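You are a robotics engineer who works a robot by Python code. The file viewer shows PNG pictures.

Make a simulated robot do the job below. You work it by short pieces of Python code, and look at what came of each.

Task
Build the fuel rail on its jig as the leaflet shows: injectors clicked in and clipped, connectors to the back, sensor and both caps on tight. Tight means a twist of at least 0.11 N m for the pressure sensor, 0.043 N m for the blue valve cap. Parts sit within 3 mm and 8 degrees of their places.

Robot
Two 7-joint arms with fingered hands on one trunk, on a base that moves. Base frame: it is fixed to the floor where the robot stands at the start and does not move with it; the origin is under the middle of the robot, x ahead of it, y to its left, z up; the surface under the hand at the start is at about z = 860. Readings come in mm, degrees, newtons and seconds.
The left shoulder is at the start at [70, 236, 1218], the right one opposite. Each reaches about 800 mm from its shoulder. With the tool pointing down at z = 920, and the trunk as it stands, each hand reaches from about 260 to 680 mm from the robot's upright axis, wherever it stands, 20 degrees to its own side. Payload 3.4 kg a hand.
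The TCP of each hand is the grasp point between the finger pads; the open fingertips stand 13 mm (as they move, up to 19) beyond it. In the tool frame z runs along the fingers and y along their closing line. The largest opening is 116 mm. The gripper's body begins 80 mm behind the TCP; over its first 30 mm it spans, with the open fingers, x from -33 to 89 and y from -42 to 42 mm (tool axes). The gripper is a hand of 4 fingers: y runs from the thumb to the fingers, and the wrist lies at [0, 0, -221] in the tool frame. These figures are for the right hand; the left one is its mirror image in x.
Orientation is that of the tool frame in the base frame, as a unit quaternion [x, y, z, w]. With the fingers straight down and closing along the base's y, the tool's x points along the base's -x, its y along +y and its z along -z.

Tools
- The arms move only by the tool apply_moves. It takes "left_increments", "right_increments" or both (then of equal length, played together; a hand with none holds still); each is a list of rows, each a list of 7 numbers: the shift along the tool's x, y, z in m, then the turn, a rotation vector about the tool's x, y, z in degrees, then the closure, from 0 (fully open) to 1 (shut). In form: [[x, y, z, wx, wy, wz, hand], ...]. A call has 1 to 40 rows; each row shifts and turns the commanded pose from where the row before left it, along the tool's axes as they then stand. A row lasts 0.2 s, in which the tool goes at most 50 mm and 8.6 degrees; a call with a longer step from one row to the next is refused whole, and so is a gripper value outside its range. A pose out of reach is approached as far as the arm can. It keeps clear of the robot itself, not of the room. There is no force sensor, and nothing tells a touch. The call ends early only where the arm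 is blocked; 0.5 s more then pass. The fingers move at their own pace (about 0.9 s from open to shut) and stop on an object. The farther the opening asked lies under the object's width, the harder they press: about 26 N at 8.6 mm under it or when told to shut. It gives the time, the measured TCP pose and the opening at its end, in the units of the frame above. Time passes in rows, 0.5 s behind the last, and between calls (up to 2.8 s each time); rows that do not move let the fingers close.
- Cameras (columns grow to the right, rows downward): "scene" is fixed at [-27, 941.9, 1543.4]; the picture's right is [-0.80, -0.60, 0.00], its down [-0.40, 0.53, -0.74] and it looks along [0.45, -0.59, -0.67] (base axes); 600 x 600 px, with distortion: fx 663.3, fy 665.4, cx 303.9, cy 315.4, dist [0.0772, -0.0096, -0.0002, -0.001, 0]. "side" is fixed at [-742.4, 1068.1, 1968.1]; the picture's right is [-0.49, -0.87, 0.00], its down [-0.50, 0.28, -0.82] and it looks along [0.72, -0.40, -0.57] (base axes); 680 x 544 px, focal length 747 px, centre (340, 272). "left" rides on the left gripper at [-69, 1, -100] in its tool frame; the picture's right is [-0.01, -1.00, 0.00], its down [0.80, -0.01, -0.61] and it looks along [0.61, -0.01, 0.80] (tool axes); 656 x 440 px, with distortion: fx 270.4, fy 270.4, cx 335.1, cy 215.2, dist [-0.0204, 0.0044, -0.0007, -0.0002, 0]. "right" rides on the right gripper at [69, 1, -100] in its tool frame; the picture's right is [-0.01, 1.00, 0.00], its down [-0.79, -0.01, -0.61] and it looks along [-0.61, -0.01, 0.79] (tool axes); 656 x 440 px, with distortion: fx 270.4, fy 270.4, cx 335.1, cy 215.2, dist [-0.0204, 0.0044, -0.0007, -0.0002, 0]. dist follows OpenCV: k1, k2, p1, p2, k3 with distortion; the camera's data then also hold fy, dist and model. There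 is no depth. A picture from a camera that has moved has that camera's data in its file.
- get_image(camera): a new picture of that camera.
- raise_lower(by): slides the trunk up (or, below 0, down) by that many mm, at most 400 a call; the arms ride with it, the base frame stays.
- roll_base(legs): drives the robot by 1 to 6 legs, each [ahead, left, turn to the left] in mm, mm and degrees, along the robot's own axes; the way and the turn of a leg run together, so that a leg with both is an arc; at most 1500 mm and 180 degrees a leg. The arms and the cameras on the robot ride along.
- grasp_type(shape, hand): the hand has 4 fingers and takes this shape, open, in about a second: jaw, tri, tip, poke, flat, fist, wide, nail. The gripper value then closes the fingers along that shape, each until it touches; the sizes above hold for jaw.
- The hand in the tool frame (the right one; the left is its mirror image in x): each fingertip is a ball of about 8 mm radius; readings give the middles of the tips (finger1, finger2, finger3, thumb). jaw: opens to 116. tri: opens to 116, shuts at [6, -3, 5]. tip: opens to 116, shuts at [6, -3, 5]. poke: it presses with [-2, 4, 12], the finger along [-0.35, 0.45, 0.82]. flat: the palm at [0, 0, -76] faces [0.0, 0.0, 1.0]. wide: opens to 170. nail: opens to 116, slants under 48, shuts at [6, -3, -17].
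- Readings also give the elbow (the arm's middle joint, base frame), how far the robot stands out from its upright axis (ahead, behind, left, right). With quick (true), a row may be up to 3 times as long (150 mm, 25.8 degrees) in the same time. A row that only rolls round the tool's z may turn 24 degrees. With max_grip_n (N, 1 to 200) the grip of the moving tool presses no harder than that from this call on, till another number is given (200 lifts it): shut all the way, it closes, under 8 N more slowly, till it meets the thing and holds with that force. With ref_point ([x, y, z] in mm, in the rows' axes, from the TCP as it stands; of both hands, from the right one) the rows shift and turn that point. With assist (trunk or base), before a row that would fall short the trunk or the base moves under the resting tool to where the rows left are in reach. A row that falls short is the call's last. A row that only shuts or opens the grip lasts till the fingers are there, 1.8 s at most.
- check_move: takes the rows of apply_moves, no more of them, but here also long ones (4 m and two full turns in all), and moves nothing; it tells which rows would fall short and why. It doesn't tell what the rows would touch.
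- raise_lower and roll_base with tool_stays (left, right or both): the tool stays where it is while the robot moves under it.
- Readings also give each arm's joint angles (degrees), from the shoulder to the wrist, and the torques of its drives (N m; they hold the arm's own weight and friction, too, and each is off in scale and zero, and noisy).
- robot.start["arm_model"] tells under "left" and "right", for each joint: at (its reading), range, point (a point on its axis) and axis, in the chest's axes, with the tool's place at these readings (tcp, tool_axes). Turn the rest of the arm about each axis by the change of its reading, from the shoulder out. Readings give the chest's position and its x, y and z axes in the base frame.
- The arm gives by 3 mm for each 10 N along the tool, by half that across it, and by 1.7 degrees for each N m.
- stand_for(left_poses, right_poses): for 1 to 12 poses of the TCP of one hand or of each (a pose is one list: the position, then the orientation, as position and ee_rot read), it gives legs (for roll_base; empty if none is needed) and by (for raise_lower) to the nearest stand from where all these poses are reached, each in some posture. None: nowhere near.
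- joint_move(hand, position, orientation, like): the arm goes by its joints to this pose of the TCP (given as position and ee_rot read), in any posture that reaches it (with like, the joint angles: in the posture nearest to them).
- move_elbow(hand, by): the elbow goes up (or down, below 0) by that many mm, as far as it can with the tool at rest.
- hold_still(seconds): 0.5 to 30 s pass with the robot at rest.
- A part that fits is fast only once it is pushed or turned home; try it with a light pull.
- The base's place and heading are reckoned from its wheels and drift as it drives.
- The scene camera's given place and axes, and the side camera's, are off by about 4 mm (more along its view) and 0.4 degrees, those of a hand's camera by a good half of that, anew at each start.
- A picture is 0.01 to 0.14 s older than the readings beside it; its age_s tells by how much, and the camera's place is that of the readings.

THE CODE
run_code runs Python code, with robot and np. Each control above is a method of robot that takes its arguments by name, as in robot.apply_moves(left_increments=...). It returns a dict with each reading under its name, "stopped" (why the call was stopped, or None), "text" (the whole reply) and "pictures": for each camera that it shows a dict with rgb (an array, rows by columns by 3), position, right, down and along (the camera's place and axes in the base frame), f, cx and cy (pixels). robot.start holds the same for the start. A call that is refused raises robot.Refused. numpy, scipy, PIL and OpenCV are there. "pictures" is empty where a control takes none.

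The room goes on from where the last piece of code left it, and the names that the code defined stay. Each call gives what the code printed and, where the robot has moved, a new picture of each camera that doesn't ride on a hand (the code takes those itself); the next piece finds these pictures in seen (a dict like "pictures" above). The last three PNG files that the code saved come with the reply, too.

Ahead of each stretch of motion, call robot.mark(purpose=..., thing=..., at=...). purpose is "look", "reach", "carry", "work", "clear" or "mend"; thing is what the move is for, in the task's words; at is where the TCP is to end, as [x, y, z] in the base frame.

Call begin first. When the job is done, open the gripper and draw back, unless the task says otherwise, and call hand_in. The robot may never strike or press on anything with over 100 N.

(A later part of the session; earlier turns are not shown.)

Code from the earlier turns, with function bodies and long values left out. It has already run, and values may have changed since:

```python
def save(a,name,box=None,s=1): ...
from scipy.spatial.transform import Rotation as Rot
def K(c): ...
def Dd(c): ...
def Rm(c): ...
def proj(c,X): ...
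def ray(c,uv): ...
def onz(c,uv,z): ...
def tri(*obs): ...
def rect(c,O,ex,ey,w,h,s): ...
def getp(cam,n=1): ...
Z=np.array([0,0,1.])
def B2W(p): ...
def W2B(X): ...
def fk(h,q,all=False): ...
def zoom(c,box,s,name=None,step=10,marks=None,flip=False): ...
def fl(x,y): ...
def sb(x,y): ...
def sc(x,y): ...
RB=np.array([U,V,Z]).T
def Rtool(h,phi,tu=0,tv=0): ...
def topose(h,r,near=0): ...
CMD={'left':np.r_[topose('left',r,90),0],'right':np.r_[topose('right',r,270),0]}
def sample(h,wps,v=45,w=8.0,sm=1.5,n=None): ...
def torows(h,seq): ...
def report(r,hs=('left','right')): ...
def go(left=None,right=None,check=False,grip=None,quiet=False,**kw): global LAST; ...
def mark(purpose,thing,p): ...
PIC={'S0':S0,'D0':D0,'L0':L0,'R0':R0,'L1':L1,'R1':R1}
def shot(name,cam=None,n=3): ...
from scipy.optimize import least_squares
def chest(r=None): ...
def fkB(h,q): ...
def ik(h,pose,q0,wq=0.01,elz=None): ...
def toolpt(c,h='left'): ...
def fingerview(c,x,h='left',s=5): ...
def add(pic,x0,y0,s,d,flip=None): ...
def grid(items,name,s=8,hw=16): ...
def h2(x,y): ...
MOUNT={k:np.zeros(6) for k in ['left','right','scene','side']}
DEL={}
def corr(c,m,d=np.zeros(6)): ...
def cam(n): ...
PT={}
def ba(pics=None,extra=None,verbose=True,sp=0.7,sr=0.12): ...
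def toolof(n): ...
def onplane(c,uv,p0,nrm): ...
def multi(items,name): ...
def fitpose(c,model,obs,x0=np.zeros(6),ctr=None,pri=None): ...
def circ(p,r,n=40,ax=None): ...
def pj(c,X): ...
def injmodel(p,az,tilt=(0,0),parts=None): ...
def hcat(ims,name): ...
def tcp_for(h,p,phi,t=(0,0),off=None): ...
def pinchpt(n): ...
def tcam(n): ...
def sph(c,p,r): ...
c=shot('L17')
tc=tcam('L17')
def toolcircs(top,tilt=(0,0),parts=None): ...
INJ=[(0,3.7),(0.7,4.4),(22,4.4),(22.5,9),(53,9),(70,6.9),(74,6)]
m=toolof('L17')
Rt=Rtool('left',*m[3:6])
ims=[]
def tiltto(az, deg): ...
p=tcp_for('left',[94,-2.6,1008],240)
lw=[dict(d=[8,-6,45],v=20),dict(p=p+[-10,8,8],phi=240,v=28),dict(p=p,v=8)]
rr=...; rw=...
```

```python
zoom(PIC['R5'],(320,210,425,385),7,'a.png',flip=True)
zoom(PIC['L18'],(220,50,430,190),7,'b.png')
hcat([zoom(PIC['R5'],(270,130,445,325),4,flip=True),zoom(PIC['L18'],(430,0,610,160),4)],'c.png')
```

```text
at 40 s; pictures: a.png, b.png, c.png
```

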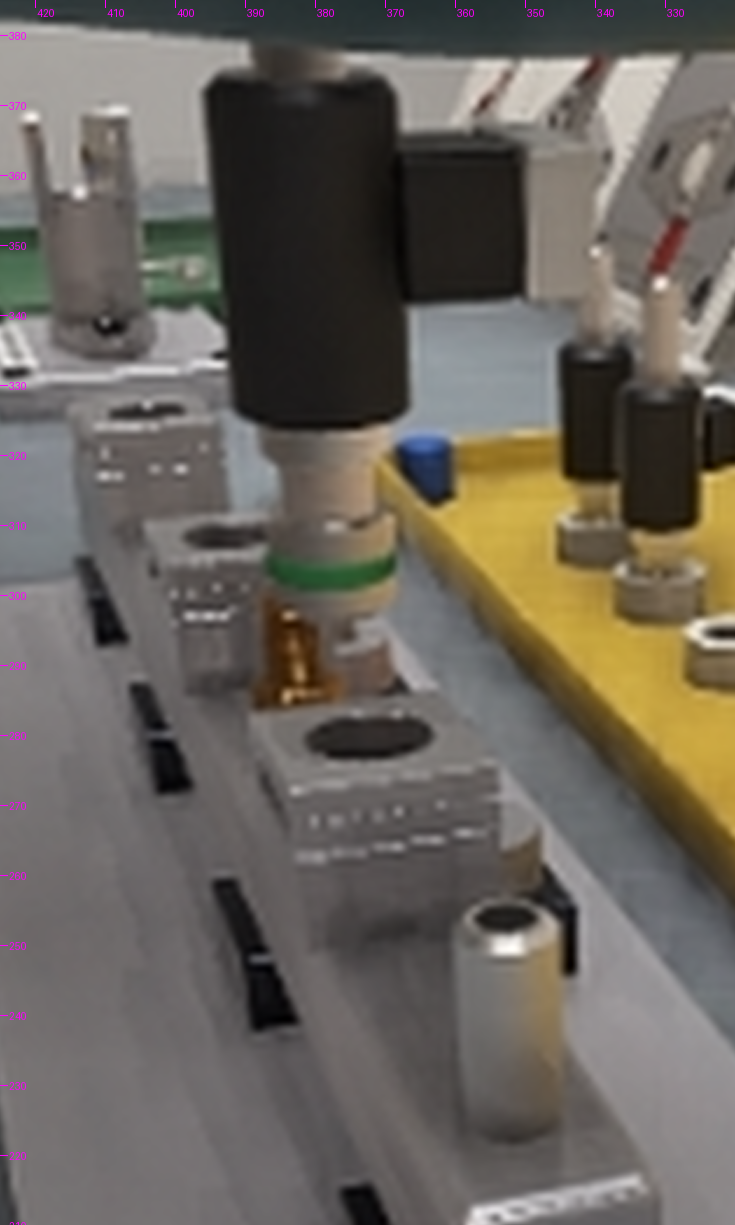

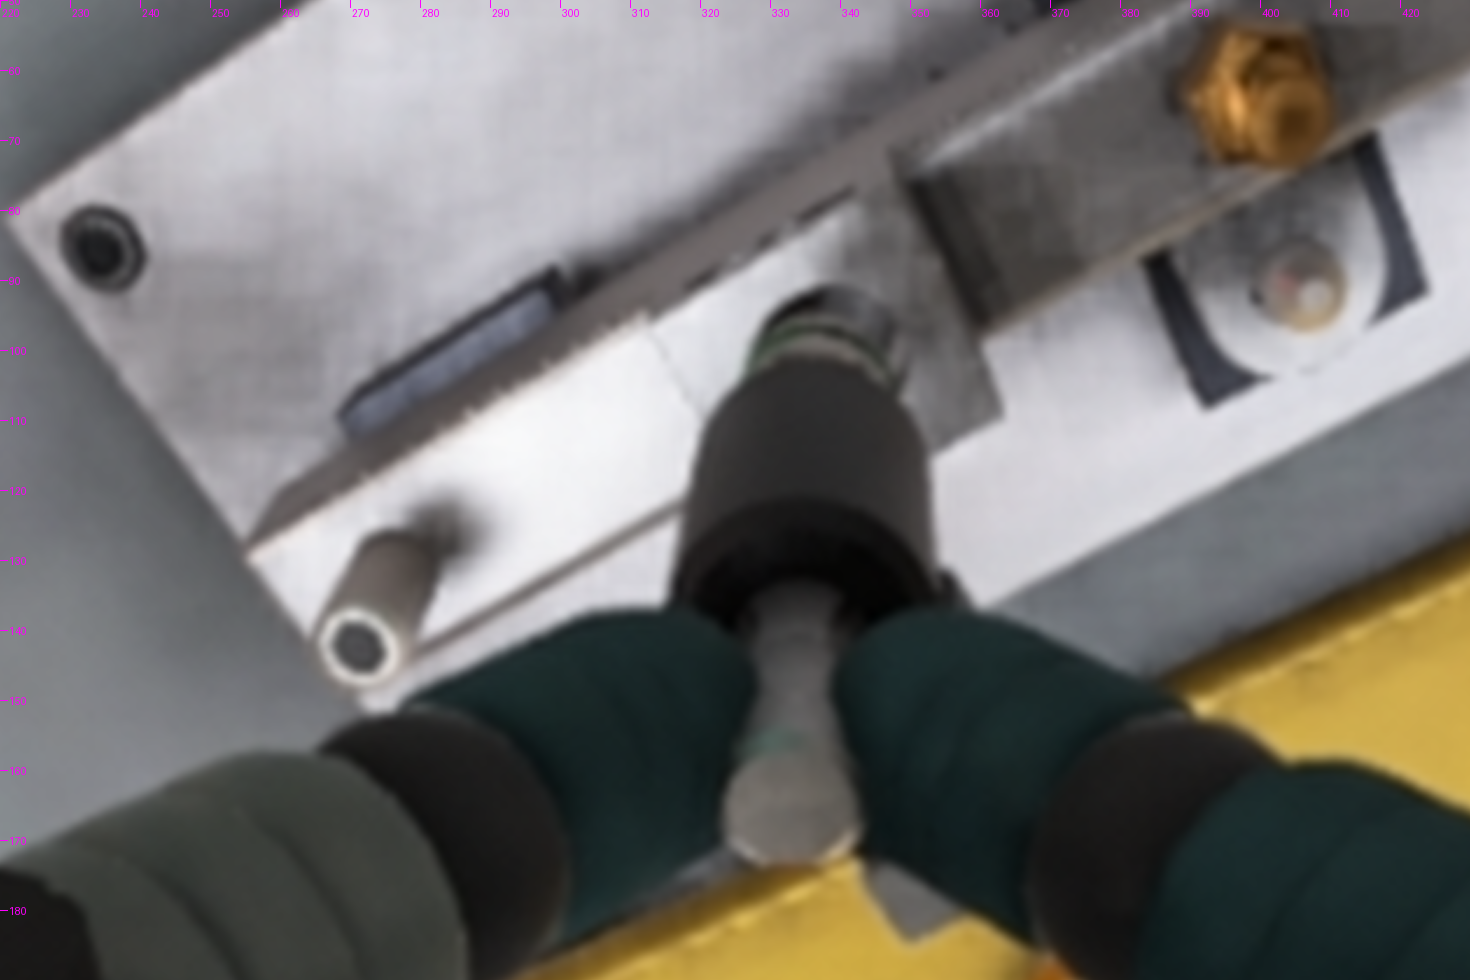

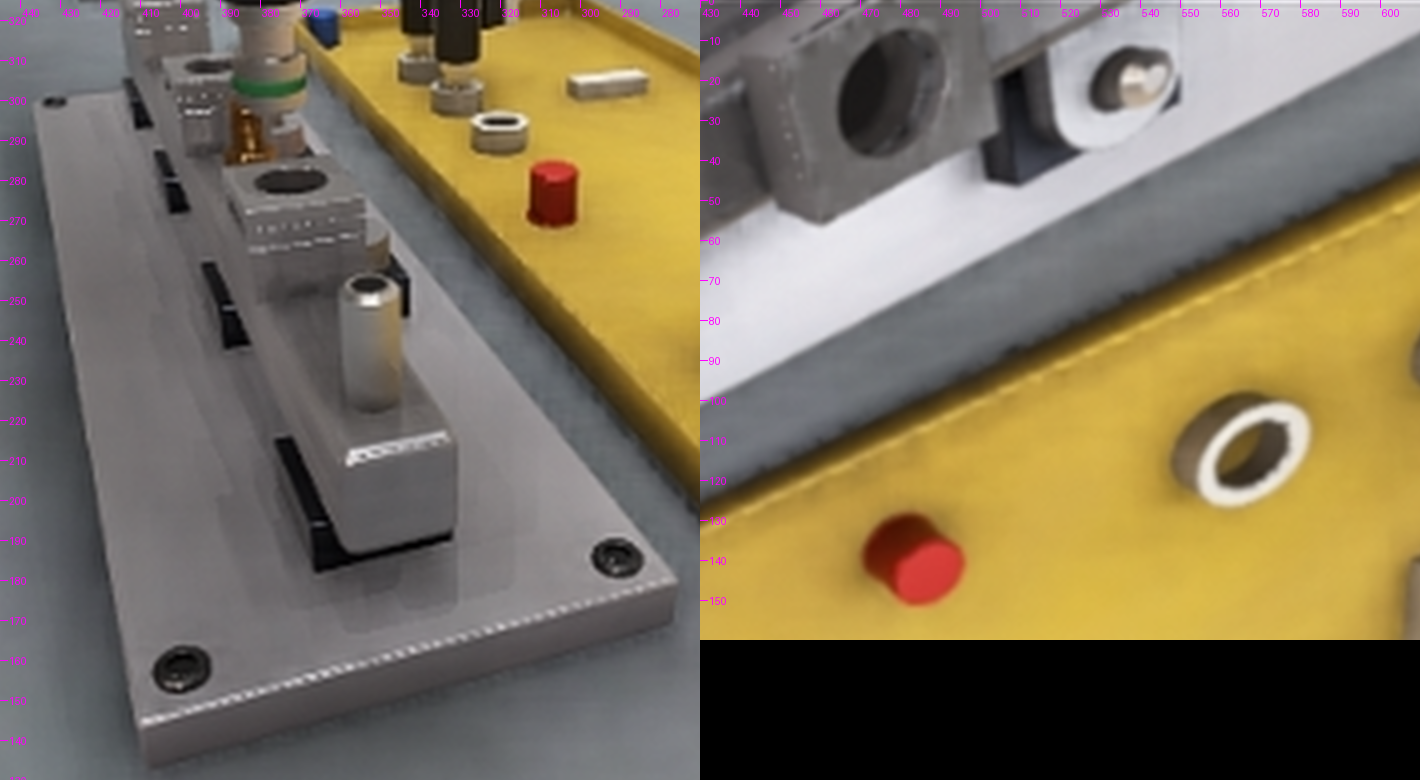

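```python
add('R5',0,0,7,dict(jcup3=(368,737),jcup2=(228,537),jcup1=(149,411),jinlet=(506,917),j3FR=(288,788),j3BR=(500,765),j3FL=(249,712),inj2=(660,279),blue=(425,443)),flip=(425,385))
add('R5',0,0,4,dict(sFR=(182,668),sBR=(617,557),sFL=(55,102),red=(553,169)),flip=(445,325))
add('L18',220,50,7,dict(sFR=(103,249),jinlet=(358,647),j3FR=(644,311),j3BL=(1003,416),pinR=(1314,297),b3BR=(1207,410),jvalve=(1290,118)))
add('L18',430,0,4,dict(jcup2=(194,93),pinL=(448,76),red=(228,573)))
ba(verbose=['pinL','pinR','jcup2','jcup3','j3FL','j3FR','j3BL','j3BR','j2FL','j2FR','j2BL','j2BR','jvalve','jinlet','inj2'])
from scipy.ndimage import map_coordinates, gaussian_filter1d
def profile(img,p,n,R=2.5):
    t=np.arange(-R-1,R+1.01,0.125);tg=np.array([-n[1],n[0]]);acc=0
    for o in (-.7,0,.7):
        xy=p+t[:,None]*n+o*tg
        acc=acc+np.stack([map_coordinates(img[...,k],[xy[:,1],xy[:,0]],order=3,prefilter=False,mode='nearest') for k in range(3)],-1)/3
    g=np.linalg.norm(np.gradient(acc,0.125,axis=0),axis=1);g[np.abs(t)>R]=0
    i=np.argmax(g*np.exp(-.5*(t/(R*1.2))**2))
    while 0<i<len(t)-1 and g[i+1]>g[i]: i+=1
    while 0<i<len(t)-1 and g[i-1]>g[i]: i-=1
    return t[i],g[i]*(abs(t[i])<R-.1)
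def edgefit(x0,gen,cams,pri,Rs=(3,2,1.5),gmin=4,P=None,verbose=True):
    # gen(x,name,camera position)-> list of 3D polylines (bench frame)
    P=P or pj;x=np.array(x0,float);x0=x.copy();pri=np.asarray(pri,float)
    for R in Rs:
        data=[]
        for n,c in cams.items():
            img=c['rgb'].astype(float);cp=W2B(c['position']) if P is pj else c['position']
            pl=[P(c,l) for l in gen(x,n,cp)];uv=np.vstack(pl);tg=np.vstack([np.gradient(l,axis=0) for l in pl]);tg/=np.linalg.norm(tg,axis=1)[:,None]+1e-12
            nr=np.stack([-tg[:,1],tg[:,0]],-1);tt=np.array([profile(img,p,q,R) for p,q in zip(uv,nr)])
            ok=(tt[:,1]>gmin)&(uv[:,0]>2)&(uv[:,1]>2)&(uv[:,0]<img.shape[1]-3)&(uv[:,1]<img.shape[0]-3)
            data.append((n,c,cp,uv+tt[:,:1]*nr,nr,ok))
        def f(x):
            e=[]
            for n,c,cp,tgt,nr,ok in data:
                rr=((P(c,np.vstack(gen(x,n,cp)))-tgt)*nr).sum(1)[ok]/0.35;e.append(rr/(1+(rr/1.5)**2)**.35)
            return np.r_[np.concatenate(e),(x-x0)/pri]
        s=least_squares(f,x);x=s.x
    if verbose: print('edgefit',x,'+-',np.sqrt(np.diag(np.linalg.inv(s.jac.T@s.jac))),'n',[(d[0],int(d[5].sum()),len(d[5])) for d in data],'rms',np.sqrt(np.mean(s.fun**2)).round(2))
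    return x
def arc(p,ax,r,cp,a0,a1,n=12):
    # arc of the circle round axis ax; angle 0 faces the camera
    d=cp-p;d=d-ax*(d@ax);d/=np.linalg.norm(d);e=np.cross(ax,d);a=np.radians(np.linspace(a0,a1,n))
    return p+r*(np.cos(a)[:,None]*d+np.sin(a)[:,None]*e)
def sil(p,q,r,cp,n=10):
    ax=(q-p)/np.linalg.norm(q-p);d=cp-p;d=d-ax*(d@ax);L=np.linalg.norm(d);d/=L;e=np.cross(ax,d);ca=r/L;sa=np.sqrt(1-ca*ca)
    t=np.linspace(0,1,n)[:,None];return [p+(q-p)*t+r*(ca*d+s*sa*e) for s in (1,-1)]
def axis(tu,tv): return Rot.from_rotvec(np.radians([tu,tv,0])).apply([0,0,1.])
def geninj(x,n,cp):
    # x: bottom u,v,z, tilt u,v, body radius, body bottom, body top, o-ring lower, upper, o-ring radius, total length
    b=x[:3];ax=axis(*x[3:5]);at=lambda h:b+ax*h
    if n[0]=='L':
        return sil(at(x[6]+1),at(x[6]+24),x[5],cp)+[arc(at(x[6]),ax,x[5]-.2,cp,-70,70),arc(at(x[7]-.4),ax,x[5]-.3,cp,-45,45,8),arc(at(x[11]-.6),ax,4.3,cp,130,230,8),arc(at(x[8]),ax,x[10],cp,-50,50,8)]
    s=sil(at(x[6]+2),at(x[7]-2),x[5],cp,14);s=[s[0],s[1][:4]] if (s[0][0]-s[1][0])[1]<0 else [s[1],s[0][:4]]
    return s+[arc(at(x[6]),ax,x[5]-.5,cp,-60,60),arc(at(x[8]),ax,x[10],cp,-60,60),arc(at(x[9]),ax,x[10],cp,-60,60)]+sil(at(x[8]+.3),at(x[9]-.3),x[10],cp,3)+[arc(at(x[7]),ax,x[5]-.6,cp,110,135,4),arc(at(x[7]),ax,x[5]-.6,cp,225,250,4)]
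cs={'L18':cam('L18'),'R5':cam('R5')}
def Rf(X,Y): return (425-X/7,385-Y/7)
def axis2(cL,a,b,cR,c,d):
    n1=np.cross(ray(cL,a),ray(cL,b))@RB;n2=np.cross(ray(cR,c),ray(cR,d))@RB
    ax=np.cross(n1,n2);ax/=np.linalg.norm(ax)*np.sign(ax[2]);return ax,(lambda uv:onplane(cR,uv,W2B(cL['position']),n1))
ax,at=axis2(cs['L18'],(332.9,165.5),(335.9,120),cs['R5'],Rf(302,92),Rf(321,405))
print(ax,[at(Rf(*q)) for q in [(301,82),(321,410),(331,562),(333,605)]])
b=at(Rf(333,605));x0=np.r_[b,-np.degrees(ax[1]),np.degrees(ax[0]),9,20,53,3.5,6.3,6.9,75]
xi=edgefit(x0,geninj,cs,[3,3,.01,3,3,.3,3,3,2,2,.3,3])
def show(x,gen,cs,boxes,name,extra=[]):
    ims=[]
    for (n,c),(b,s,f) in zip(cs.items(),boxes):
        ims.append(zoom(c,b,s,flip=f,marks=[pj(c,l) for l in gen(x,n,W2B(c['position']))+extra]))
    hcat(ims,name)
show(xi,geninj,cs,[((305,75,370,185),10,False),((345,265,410,385),10,True)],'a.png',extra=[circ(PT['jcup3'],7.2)])
```

```text
left [-1.99  1.97  0.1  -0.03  0.08 -0.07] +- [0.45 0.86 1.05 0.08 0.08 0.09]
right [-0.78 -2.08  1.32 -0.02  0.04  0.  ] +- [0.79 1.11 1.13 0.1  0.11 0.1 ]
scene [ -6.55  -7.39 -10.77  -0.28   0.86   0.02] +- [2.01 2.13 1.78 0.12 0.12 0.12]
L4 rms 0.17 [-0.75  0.7   0.35  0.03  0.03 -0.01] []
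L3 rms 0.24 [-0.09  0.25 -0.01 -0.04  0.07 -0.06] [('k1c', [0.1, -0.8])]
L2 rms 0.28 [-0.71  0.61  0.29 -0.09  0.1   0.03] [('pinL', [-0.0, 0.8])]
R1 rms 0.28 [-0.65 -0.09  0.04 -0.02  0.08 -0.02] [('c2FL', [-0.1, 0.9]), ('c2FR', [-0.2, 1.0])]
S0 rms 0.27  [('pinR', [0.5, -0.8])]
R2 rms 0.48 [-1.03  0.59  0.32  0.14  0.05  0.09] [('pinR', [0.6, 1.8]), ('b3BR', [-0.9, -0.8])]
L6 rms 0.18 [ 1.73  0.11 -0.19 -0.1   0.05  0.05] []
L7 rms 0.22 [-0.22 -0.34 -0.68  0.2  -0.11 -0.1 ] []
L5 rms 0.15 [ 0.49 -1.26  0.81 -0.07 -0.06  0.04] []
L8 rms 0.37 [-0.34  1.29  1.12  0.11 -0.08 -0.01] [('red', [0.1, 0.9])]
L9 rms 0.17 [ 0.26 -0.46  0.01  0.04 -0.04  0.08] []
L12 rms 0.27 [-0.34  0.37  0.1  -0.05  0.11 -0.04] []
L10 rms 0.13 [ 0.31 -0.58 -0.51 -0.09  0.03  0.06] []
L11 rms 0.29 [ 0.2  -0.27 -0.35 -0.04 -0.07  0.08] []
L13 rms 0.22 [-0.34 -0.58 -0.49 -0.03  0.   -0.06] []
R5 rms 0.19 [ 1.22  0.07 -0.65 -0.07 -0.01 -0.07] []
L18 rms 0.47 [ 0.04 -0.47 -0.4  -0.02  0.03 -0.05] [('pinR', [-1.1, -0.1]), ('b3BR', [1.2, 0.0]), ('j3FR', [0.4, 0.8])]
inj2 [-121.9  117.4  937.1] [0.4 0.4 1.3]
pinL [-44.9  22.2 900.3] [0.5 0.5 1.3]
pinR [ 47.5  21.3 900.3] [0.5 0.5 1.3]
jcup2 [  1.   -2.2 925.5] [0.5 0.5 1.3]
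j2FR [ 14.5 -14.2 924.6] [1.1 0.6 2.1]
j2BR [ 14.9   9.7 923.8] [0.6 0.5 1.4]
j2BL [-10.9   9.7 923.3] [0.5 0.5 1.4]
jcup3 [ 92.4  -3.  925.4] [0.6 0.5 1.3]
j3FL [ 79.1 -14.5 925.4] [0.6 0.5 1.3]
j3BL [ 79.5   9.2 925.5] [0.5 0.5 1.3]
j3BR [105.7   8.9 925.2] [0.6 0.5 1.3]
jvalve [ 46.6  -2.5 929.2] [0.5 0.5 1.3]
jinlet [147.3  -3.3 927.6] [0.6 0.5 1.3]
j3FR [104.7 -15.4 925.6] [0.6 0.5 1.3]
[0.04 0.02 1.  ] [array([ 93.94,  -4.53, 992.54]), array([ 92.66,  -5.18, 962.11]), array([ 92.03,  -5.47, 945.97]), array([ 91.78,  -5.64, 941.12])]
edgefit [ 92.42  -4.81 941.12   0.42   1.16   9.29  20.95  53.34   3.73   6.24
   6.38  77.65] +- [0.1  0.08 0.01 0.14 0.15 0.04 0.08 0.11 0.1  0.1  0.1  0.29] n [('L18', 51, 56), ('R5', 59, 68)] rms 0.63
at 40 s; pictures: a.png
```

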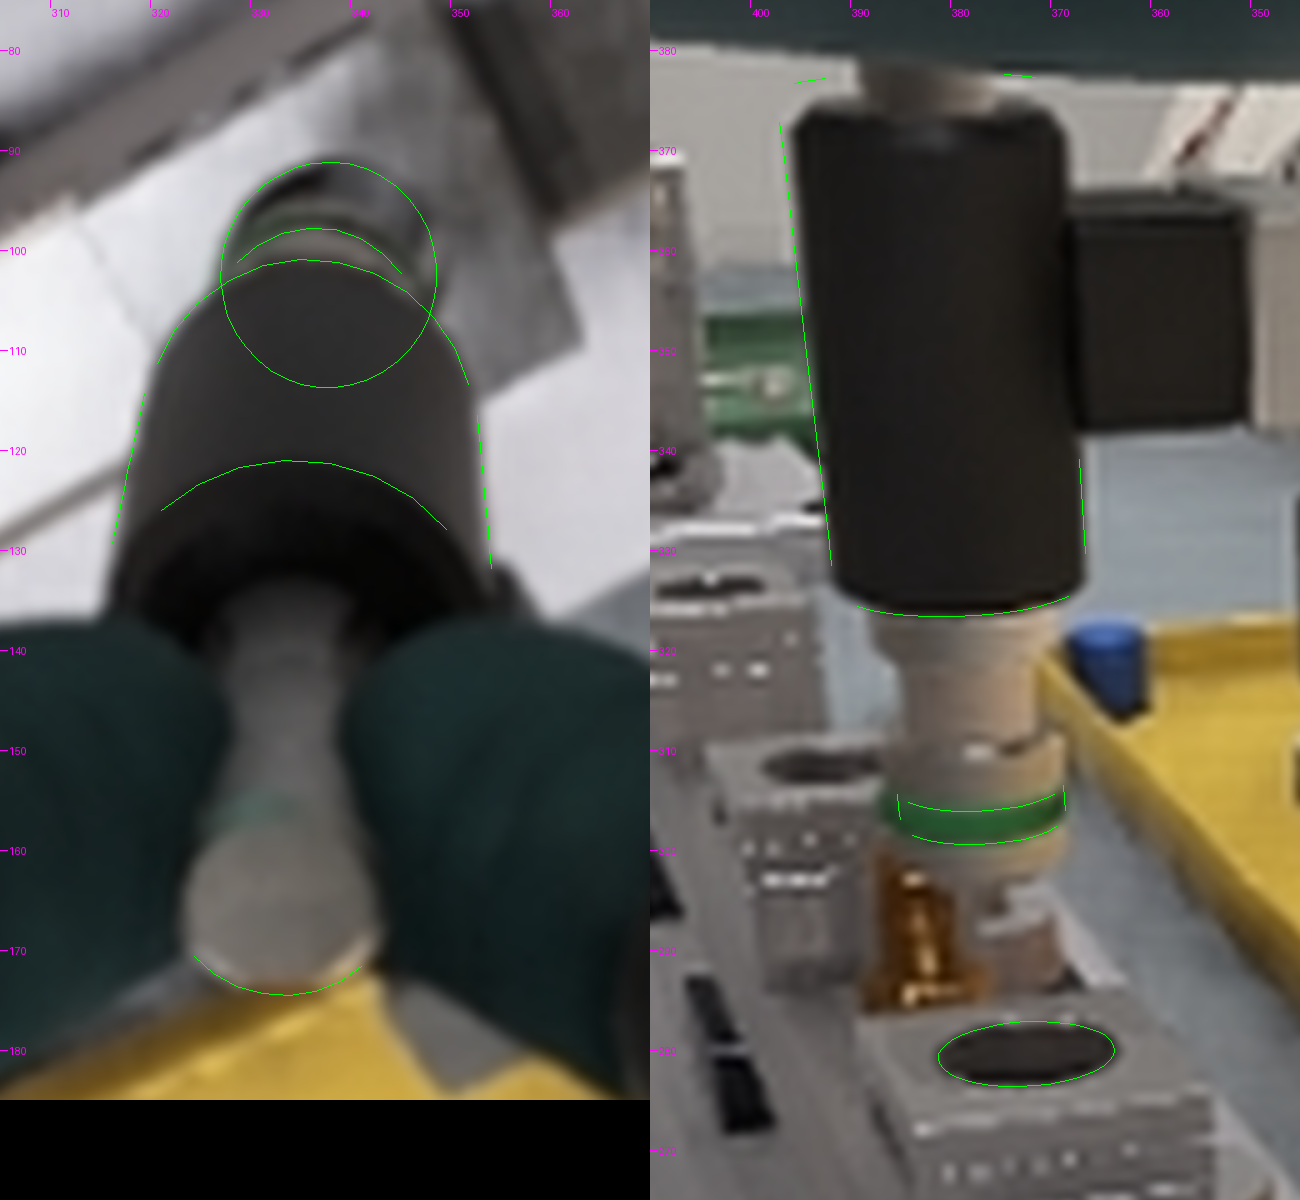

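```python
def crossings(c,y,x0,x1):
    g=c['rgb'][y,x0:x1].astype(float).mean(1);return g.round().astype(int)
for y in (372,365,355,345,335,330):
    print(y,'L',crossings(PIC['R5'],y,388,400),'R',crossings(PIC['R5'],y,363,372))
print()
for y in (112,118,124,130,134):
    print(y,crossings(PIC['L18'],y,312,324),crossings(PIC['L18'],y,348,358))
def rowedge(c,y,xa,xb):
    g=c['rgb'][y,xa:xb+1].astype(float).mean(1);d=np.abs(np.diff(g));i=d.argmax();lo,hi=max(i-1,0),min(i+2,len(d))
    return xa+.5+(np.arange(lo,hi)*d[lo:hi]).sum()/d[lo:hi].sum()
ys=np.arange(329,372);eL=np.array([rowedge(PIC['R5'],y,388,399) for y in ys]);print(np.polyfit(ys-350,eL,1))
y2=np.r_[329:340,368:372];eR=np.array([rowedge(PIC['R5'],y,363,372) for y in y2]);print(np.polyfit(y2-350,eR,1))
ys=np.arange(116,132);print(np.polyfit(ys-124,[rowedge(PIC['L18'],y,313,322) for y in ys],1),np.polyfit(ys-124,[rowedge(PIC['L18'],y,349,356) for y in ys],1))
```

```text
372 L [ 25  24  22  22  21  22  22  30 105 166 164 164] R [156 156 156 158 162 145  71  36  30]
365 L [ 26  25  25  25  25  26  27  61 145 167 163 162] R [53 53 53 53 56 51 26 25 26]
355 L [ 26  26  26  26  26  28  46 118 137 139 135 129] R [31 31 30 31 19  8 13 17 20]
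345 L [ 26  24  25  26  25  37 111 111 101 104 108  99] R [30 30 30 26 12 13 26 25 27]
335 L [ 26  26  26  28  39  98 140 170 170 169 171 168] R [154 155 157 156  62  33  32  32  31]
330 L [ 26  27  28  31  73 120 125 120 119 116 115 123] R [153 153 155 137  53  32  31  32  33]

112 [240 237 236 234 231 229 229 221 161  89  64  63] [ 51  53  56  71 104 113 108 102 105 117]
118 [235 233 232 231 230 231 213 123  66  61  57  55] [ 54  56  60  63  85 146 202 211 209 208]
124 [165 137 126 135 154 140  94  66  59  54  50  41] [ 52  56  61  66  75 120 185 204 205 205]
130 [220 217 219 212 162  83  37  30  30  30  26  18] [ 15  15  15  32  60  89 143 191 201 204]
134 [217 220 216 171  82  26  30  27  17  10   9   9] [ 6  9 14 16 17 30 46 36 42 91]
[  0.08 394.14]
[  0.04 367.33]
[ -0.18 317.27] [  0.04 353.21]
at 40 s; pictures: none, as the robot has not moved
```

```python
def rotabout(h,pt,newpt,dt=(0,0),dphi=0,cur=None):
    # waypoint that carries the held point pt to newpt while the hand leans by dt and turns by dphi
    cm=CMD[h];R0=Rtool(h,*cm[3:6]);t=cm[4:6]+np.asarray(dt);R1=Rtool(h,cm[3]+dphi,*t)
    arm=np.asarray(pt)-(cm[:3] if cur is None else cur[:3])
    return dict(p=cm[:3]+(np.asarray(newpt)-pt)+arm-R1@R0.T@arm,phi=cm[3]+dphi,t=t)
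ax,at=axis2(cs['L18'],(332.7,165.5),(335.3,124),cs['R5'],(380.73+1.2,370),(380.73-1.2,330))
b=at(Rf(333,605));print(ax*57.3,b)
kc=onplane(cs['L18'],(350.3,184.6),b+ax*47.5,ax);d=kc-(b+ax*47.5);print(d,np.linalg.norm(d),np.degrees(np.arctan2(d[1],d[0]))+16.3)
kk=tri((cs['L18'],(350.3,184.6)),(cs['R5'],Rf(597,150)));print(W2B(kk[0]),kk[1])
wp=rotabout('left',b,np.r_[PT['jcup3'][:2],930],dt=np.degrees([ax[1],-ax[0]]));print(wp,CMD['left'])
w1=dict(wp);w1['p']=wp['p']+[0,0,5];w1['v']=4
go(left=[w1,dict(p=wp['p'],v=3)])
shot('L19');shot('R6')
hcat([zoom(PIC['L19'],(305,75,370,190),10),zoom(PIC['R6'],(345,255,410,370),10,flip=True)],'a.png')
```

```text
[ 2.31  1.33 57.24] [ 92.04  -5.69 941.21]
[ 5.57 27.21 -0.86] 27.78971884864797 94.7295251093631
[ 99.95  23.61 986.06] [array([0., 0.]), array([ 0., -0.])]
{'p': array([ 100.98,   14.89, 1001.63]), 'phi': np.float64(240.0), 't': array([ 1.33, -2.31])} [ 103.5    13.85 1012.    240.      0.      0.      1.  ]
left meas [ 101.23   14.66 1002.3   239.95    1.31   -2.11] m-cmd [ 0.24 -0.23  0.67 -0.05 -0.02  0.21] open 2.0 
   q [100.1, 10.8, -98.3, 103.5, -83.2, 79.4, 151.2] tq [10.57, 0.56, 5.55, -0.05, -0.04, -0.05, -0.18]
t 41.7 stopped None chest [34.3, 300.4, 1222.0]
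at 42 s; pictures: scene, side, a.png
```

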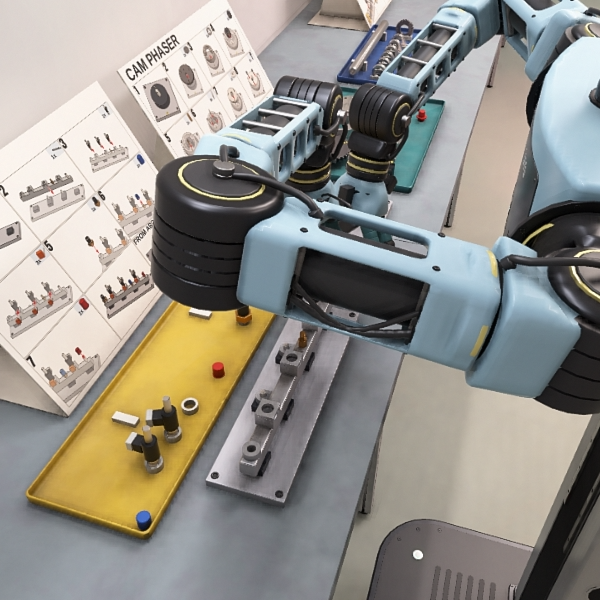

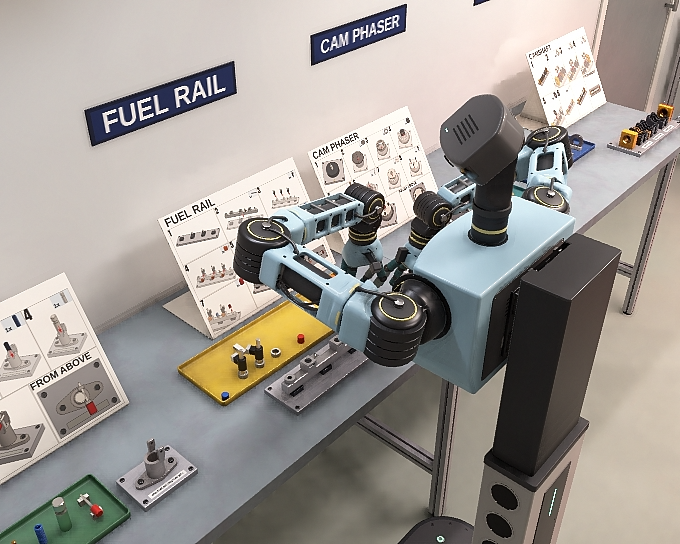

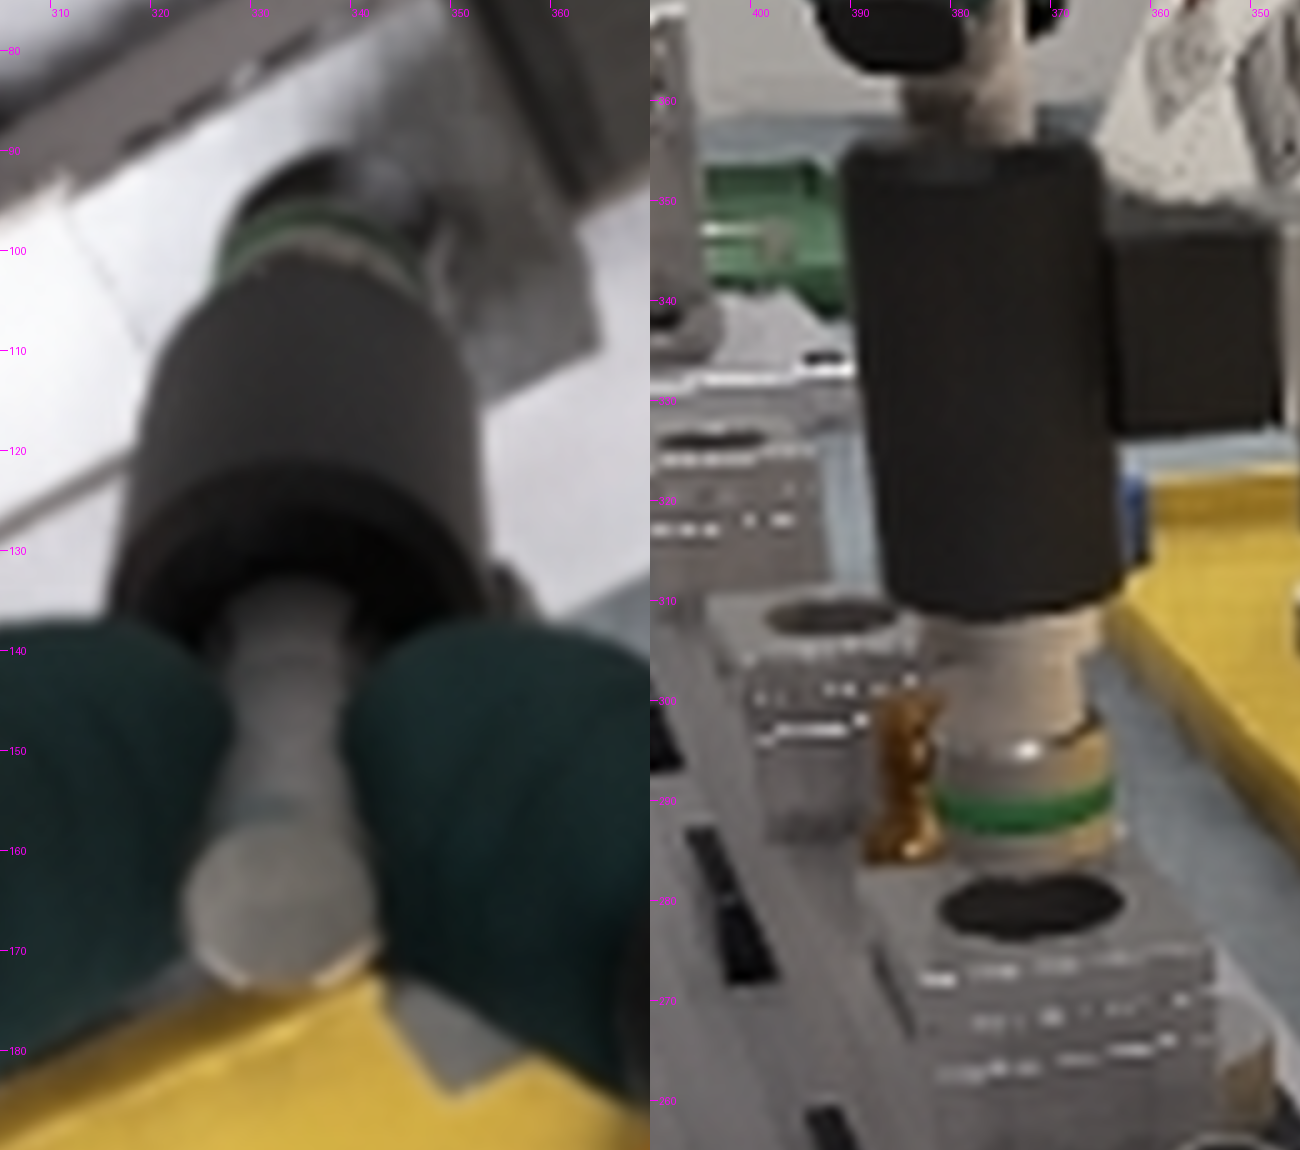

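```python
def reg(n,obs=None,gen=None,sp=1.0,sr=.12,verbose=True):
    # register one picture on known points / model edges
    c=PIC[n];M=MOUNT[c['cam']];d=DEL.get(n,np.zeros(6)).copy();pri=np.array([sp]*3+[sr]*3)
    if obs:
        X=np.array([PT[k] for k in obs]);uv=np.array(list(obs.values()))
        s=least_squares(lambda d:np.r_[(pj(corr(c,M,d),X)-uv).ravel()/.4,d/pri],d,loss='soft_l1');d=s.x
        if verbose: print(n,'reg',d,dict(zip(obs,(pj(corr(c,M,d),X)-uv).round(1).tolist())))
    DEL[n]=d;return cam(n)
def blob(n,k,r,dark=True,ax=None,arcs=(0,350),R=3):
    # centre of a round edge near the predicted place of point k
    c=cam(n);p=PT[k] if isinstance(k,str) else k;cp=W2B(c['position']);img=c['rgb'].astype(float)
    uv=pj(c,arc(p,Z,r,cp,*arcs,n=30));ctr=pj(c,p);sh=np.zeros(2);k_=0
    tg=np.gradient(uv,axis=0);nr=np.stack([-tg[:,1],tg[:,0]],-1);nr/=np.linalg.norm(nr,axis=1)[:,None]
    if ((uv-ctr)*nr).sum()<0: nr=-nr
    for RR in (R,R*.7,1.5):
        base=uv+sh+k_*nr;tt=np.array([profile(img,a,b,RR) for a,b in zip(base,nr)]);ok=tt[:,1]>4
        if ok.sum()<6: return None
        A=np.c_[nr,np.ones(len(nr))][ok];y=tt[ok,0]
        s=least_squares(lambda z:np.r_[A@z-y,(k_+z[2])*1.5],np.zeros(3),loss='cauchy',f_scale=.4);sh+=s.x[:2];k_+=s.x[2]
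    return tuple(ctr+sh)
RAD=dict(sFR=4.6,sBR=4.6,sFL=4.6,sBL=4.6,jcup1=7.25,jcup2=7.25,jcup3=7.25,red=7.3,jinlet=2.5)
def autoreg(n,keys,extra={}):
    o=dict(extra)
    if extra: reg(n,o,verbose=False)
    for k in keys:
        q=blob(n,k,RAD[k])
        if q is not None: o[k]=q
    return reg(n,o),o
cL,oL=autoreg('L19',['sFR','red','jcup2'],dict(j3FR=(311.2,92.8),j3BL=(365.5,110.2)))
DEL['R6']=DEL['R5'].copy();cR,oR=autoreg('R6',['sFR','sBR','jcup3'])
grid([('L19',v,k) for k,v in oL.items()]+[('R6',v,k) for k,v in oR.items()],'a.png')
def bodyR(n,ys1,ys2,xl,xr):
    a=np.polyfit(ys1,[rowedge(PIC[n],y,*xl) for y in ys1],1);b=np.polyfit(ys2,[rowedge(PIC[n],y,*xr) for y in ys2],1)
    m=(a+b)/2;return [(np.polyval(m,y),y) for y in (ys1[0],ys1[-1])]
r1,r2=bodyR('R6',np.arange(313,352),np.r_[313:325,350:353],(383,393),(360,367))
ax,at=axis2(cL,(332.9,165.5),(335.3,124),cR,r1,r2)
b=at((372.3,284));print(ax*57.3,b,b-PT['jcup3'],toolof('L19')-CMD['left'][:6])
```

```text
L19 reg [-0.78 -0.3   0.1  -0.03  0.05  0.01] {'j3FR': [0.1, 1.9], 'j3BL': [-0.2, -0.3], 'sFR': [0.0, -0.1], 'red': [-0.2, -0.0], 'jcup2': [0.1, -0.1]}
R6 reg [ 1.14  0.3  -0.67 -0.03 -0.04 -0.02] {'sFR': [-0.1, 0.1], 'sBR': [-0.0, 0.1], 'jcup3': [0.0, -0.2]}
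[-0.23 -0.28 57.3 ] [ 93.58  -3.24 929.96] [ 1.18 -0.25  4.52] [-1.19 -1.48  0.72 -0.02 -0.28  0.17]
at 42 s; pictures: a.png
```

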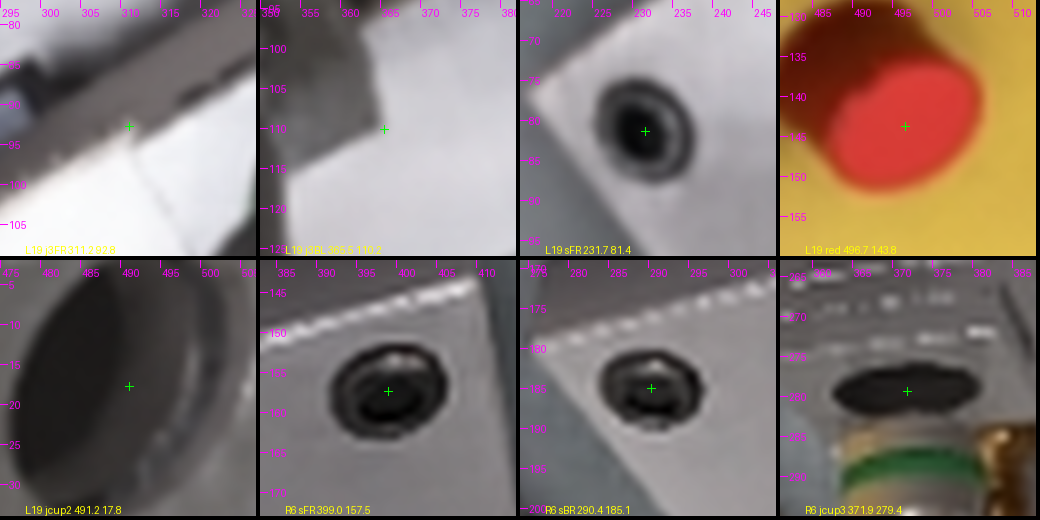

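```python
wp=rotabout('left',b,np.r_[PT['jcup3'][:2],928],dphi=-4);wp['v']=1.5;wp['w']=2
go(left=[wp,dict(d=[0,0,-10],v=2.5)])
shot('L20');shot('R7')
hcat([zoom(PIC['L20'],(305,75,370,190),8),zoom(PIC['R7'],(340,255,410,370),8,flip=True)],'a.png')
```

```text
left meas [100.21  14.48 989.7  236.14   0.98  -2.41] m-cmd [-0.94  0.11 -0.01  0.14 -0.35 -0.09] open 2.0 
   q [98.8, 11.1, -99.3, 103.7, -84.6, 78.2, 147.5] tq [11.57, 0.62, 5.91, -0.13, -0.02, 0.02, -0.19]
t 43.8 stopped None chest [34.2, 300.5, 1222.0]
at 44 s; pictures: scene, side, a.png
```

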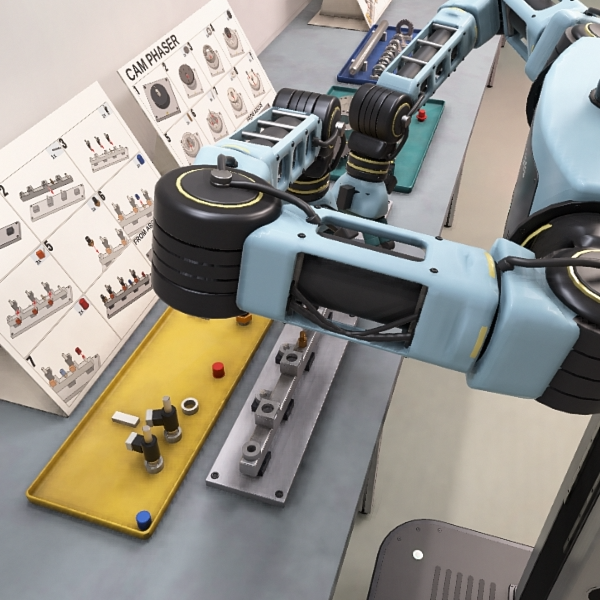

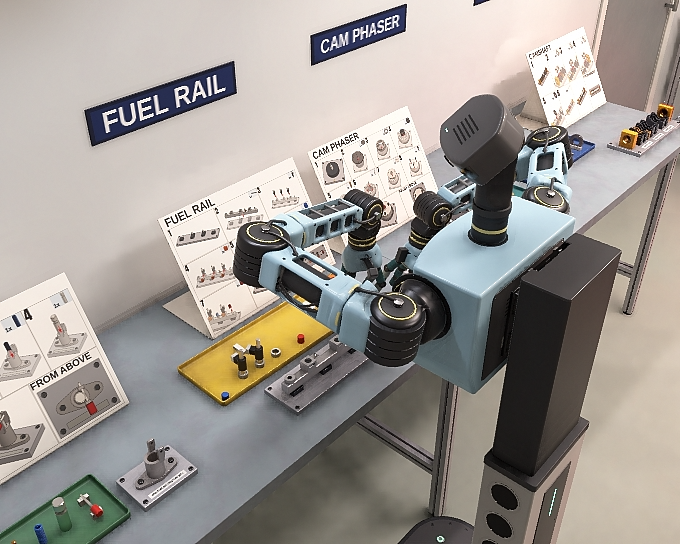

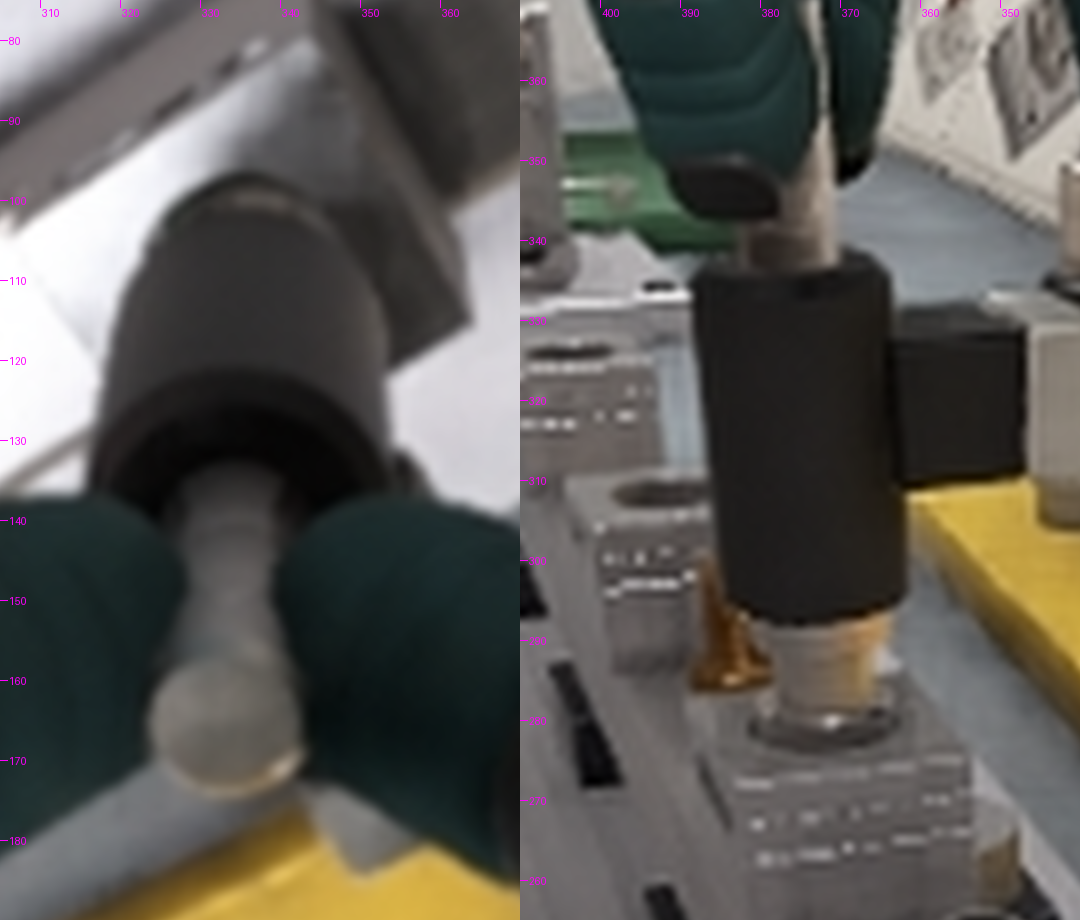

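```python
mark('work','injector',CMD['left'][:3]-[0,0,12])
go(left=[dict(d=[0,0,-14],v=3)])
shot('L21');shot('R8');print(toolof('L21')-CMD['left'][:6])
hcat([zoom(PIC['L21'],(305,75,370,190),8),zoom(PIC['R8'],(340,255,410,370),8,flip=True)],'a.png')
```

```text
left meas [101.41  14.6  978.2  236.14   0.98  -2.41] m-cmd [ 0.26  0.23  2.49  0.14 -0.35 -0.09] open 2.0 
   q [97.7, 10.6, -100.5, 103.3, -85.9, 77.1, 147.7] tq [9.41, -1.02, 4.59, 0.11, 0.06, -0.29, -0.18]
t 45.8 stopped None chest [34.0, 300.8, 1222.1]
[-1.12 -0.13  1.36  0.34 -0.36  0.03]
at 46 s; pictures: scene, side, a.png
```

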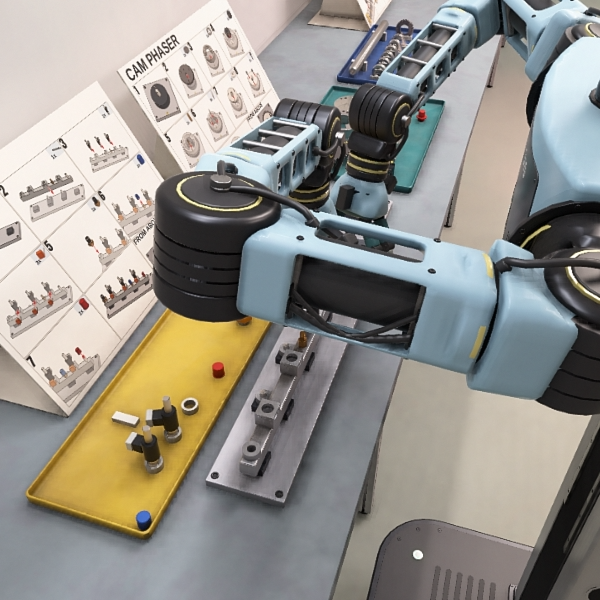

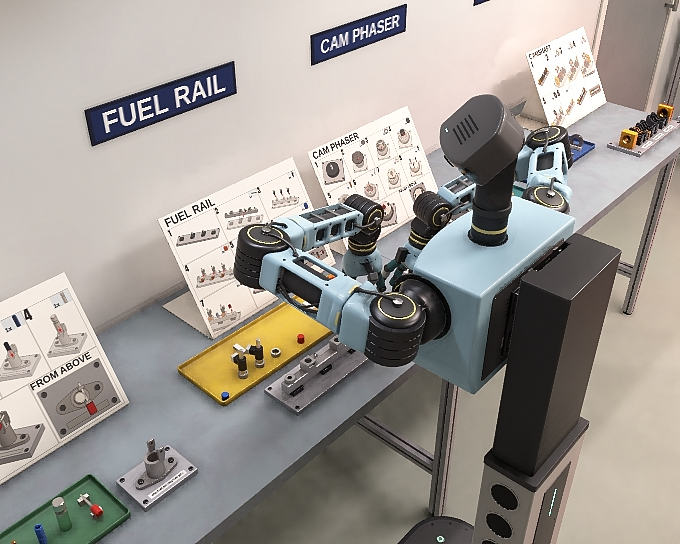

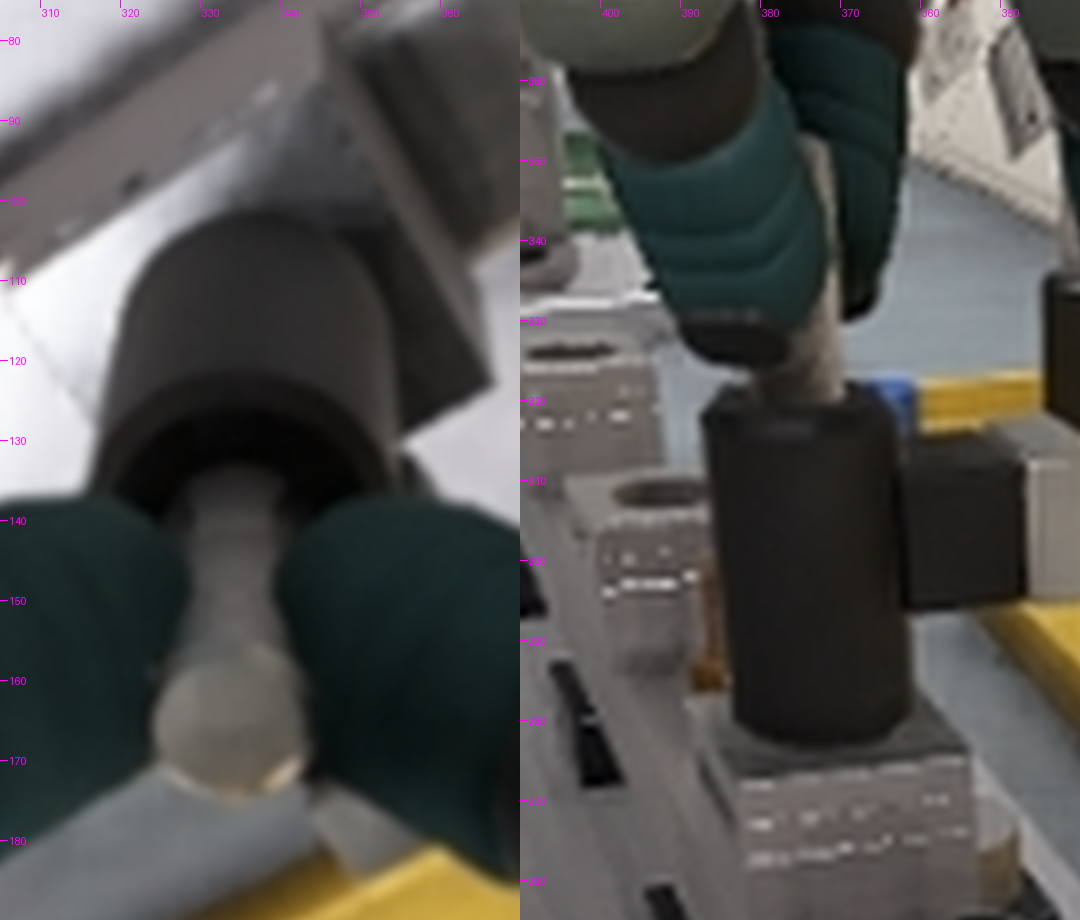

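```python
go(left=[dict(d=[0,0,-5],v=2)])
shot('L22');shot('R9');print(toolof('L22')-CMD['left'][:6])
hcat([zoom(PIC['L22'],(305,75,370,190),8),zoom(PIC['R9'],(340,255,410,370),8,flip=True)],'a.png')
def col(n,x,y0,y1): return PIC[n]['rgb'][y0:y1,x-1:x+2].astype(float).mean((1,2)).round().astype(int)
for n in ['R8','R9']: print(n,col(n,372,272,284),col(n,386,314,326))
```

```text
left meas [100.75  14.82 975.8  236.14   0.78  -2.3 ] m-cmd [-0.4   0.45  5.09  0.14 -0.55  0.01] open 2.2 
   q [97.4, 10.4, -100.6, 102.9, -85.8, 77.1, 147.4] tq [6.44, -1.55, 1.28, 0.4, -0.03, -0.33, -0.13]
t 46.9 stopped None chest [33.8, 300.5, 1221.5]
[-1.71 -0.57  4.6   0.12 -0.54  0.14]
R8 [113 110  62  52  43  24  19  21  25  26  27  28] [ 46  45  40  30  30  61  93 119 136 154 131  43]
R9 [120 115  53  54  41  18  20  22  24  25  26  26] [ 62  60  56  50  55  86 117 136 139 124  51  22]
at 47 s; pictures: scene, side, a.png
```

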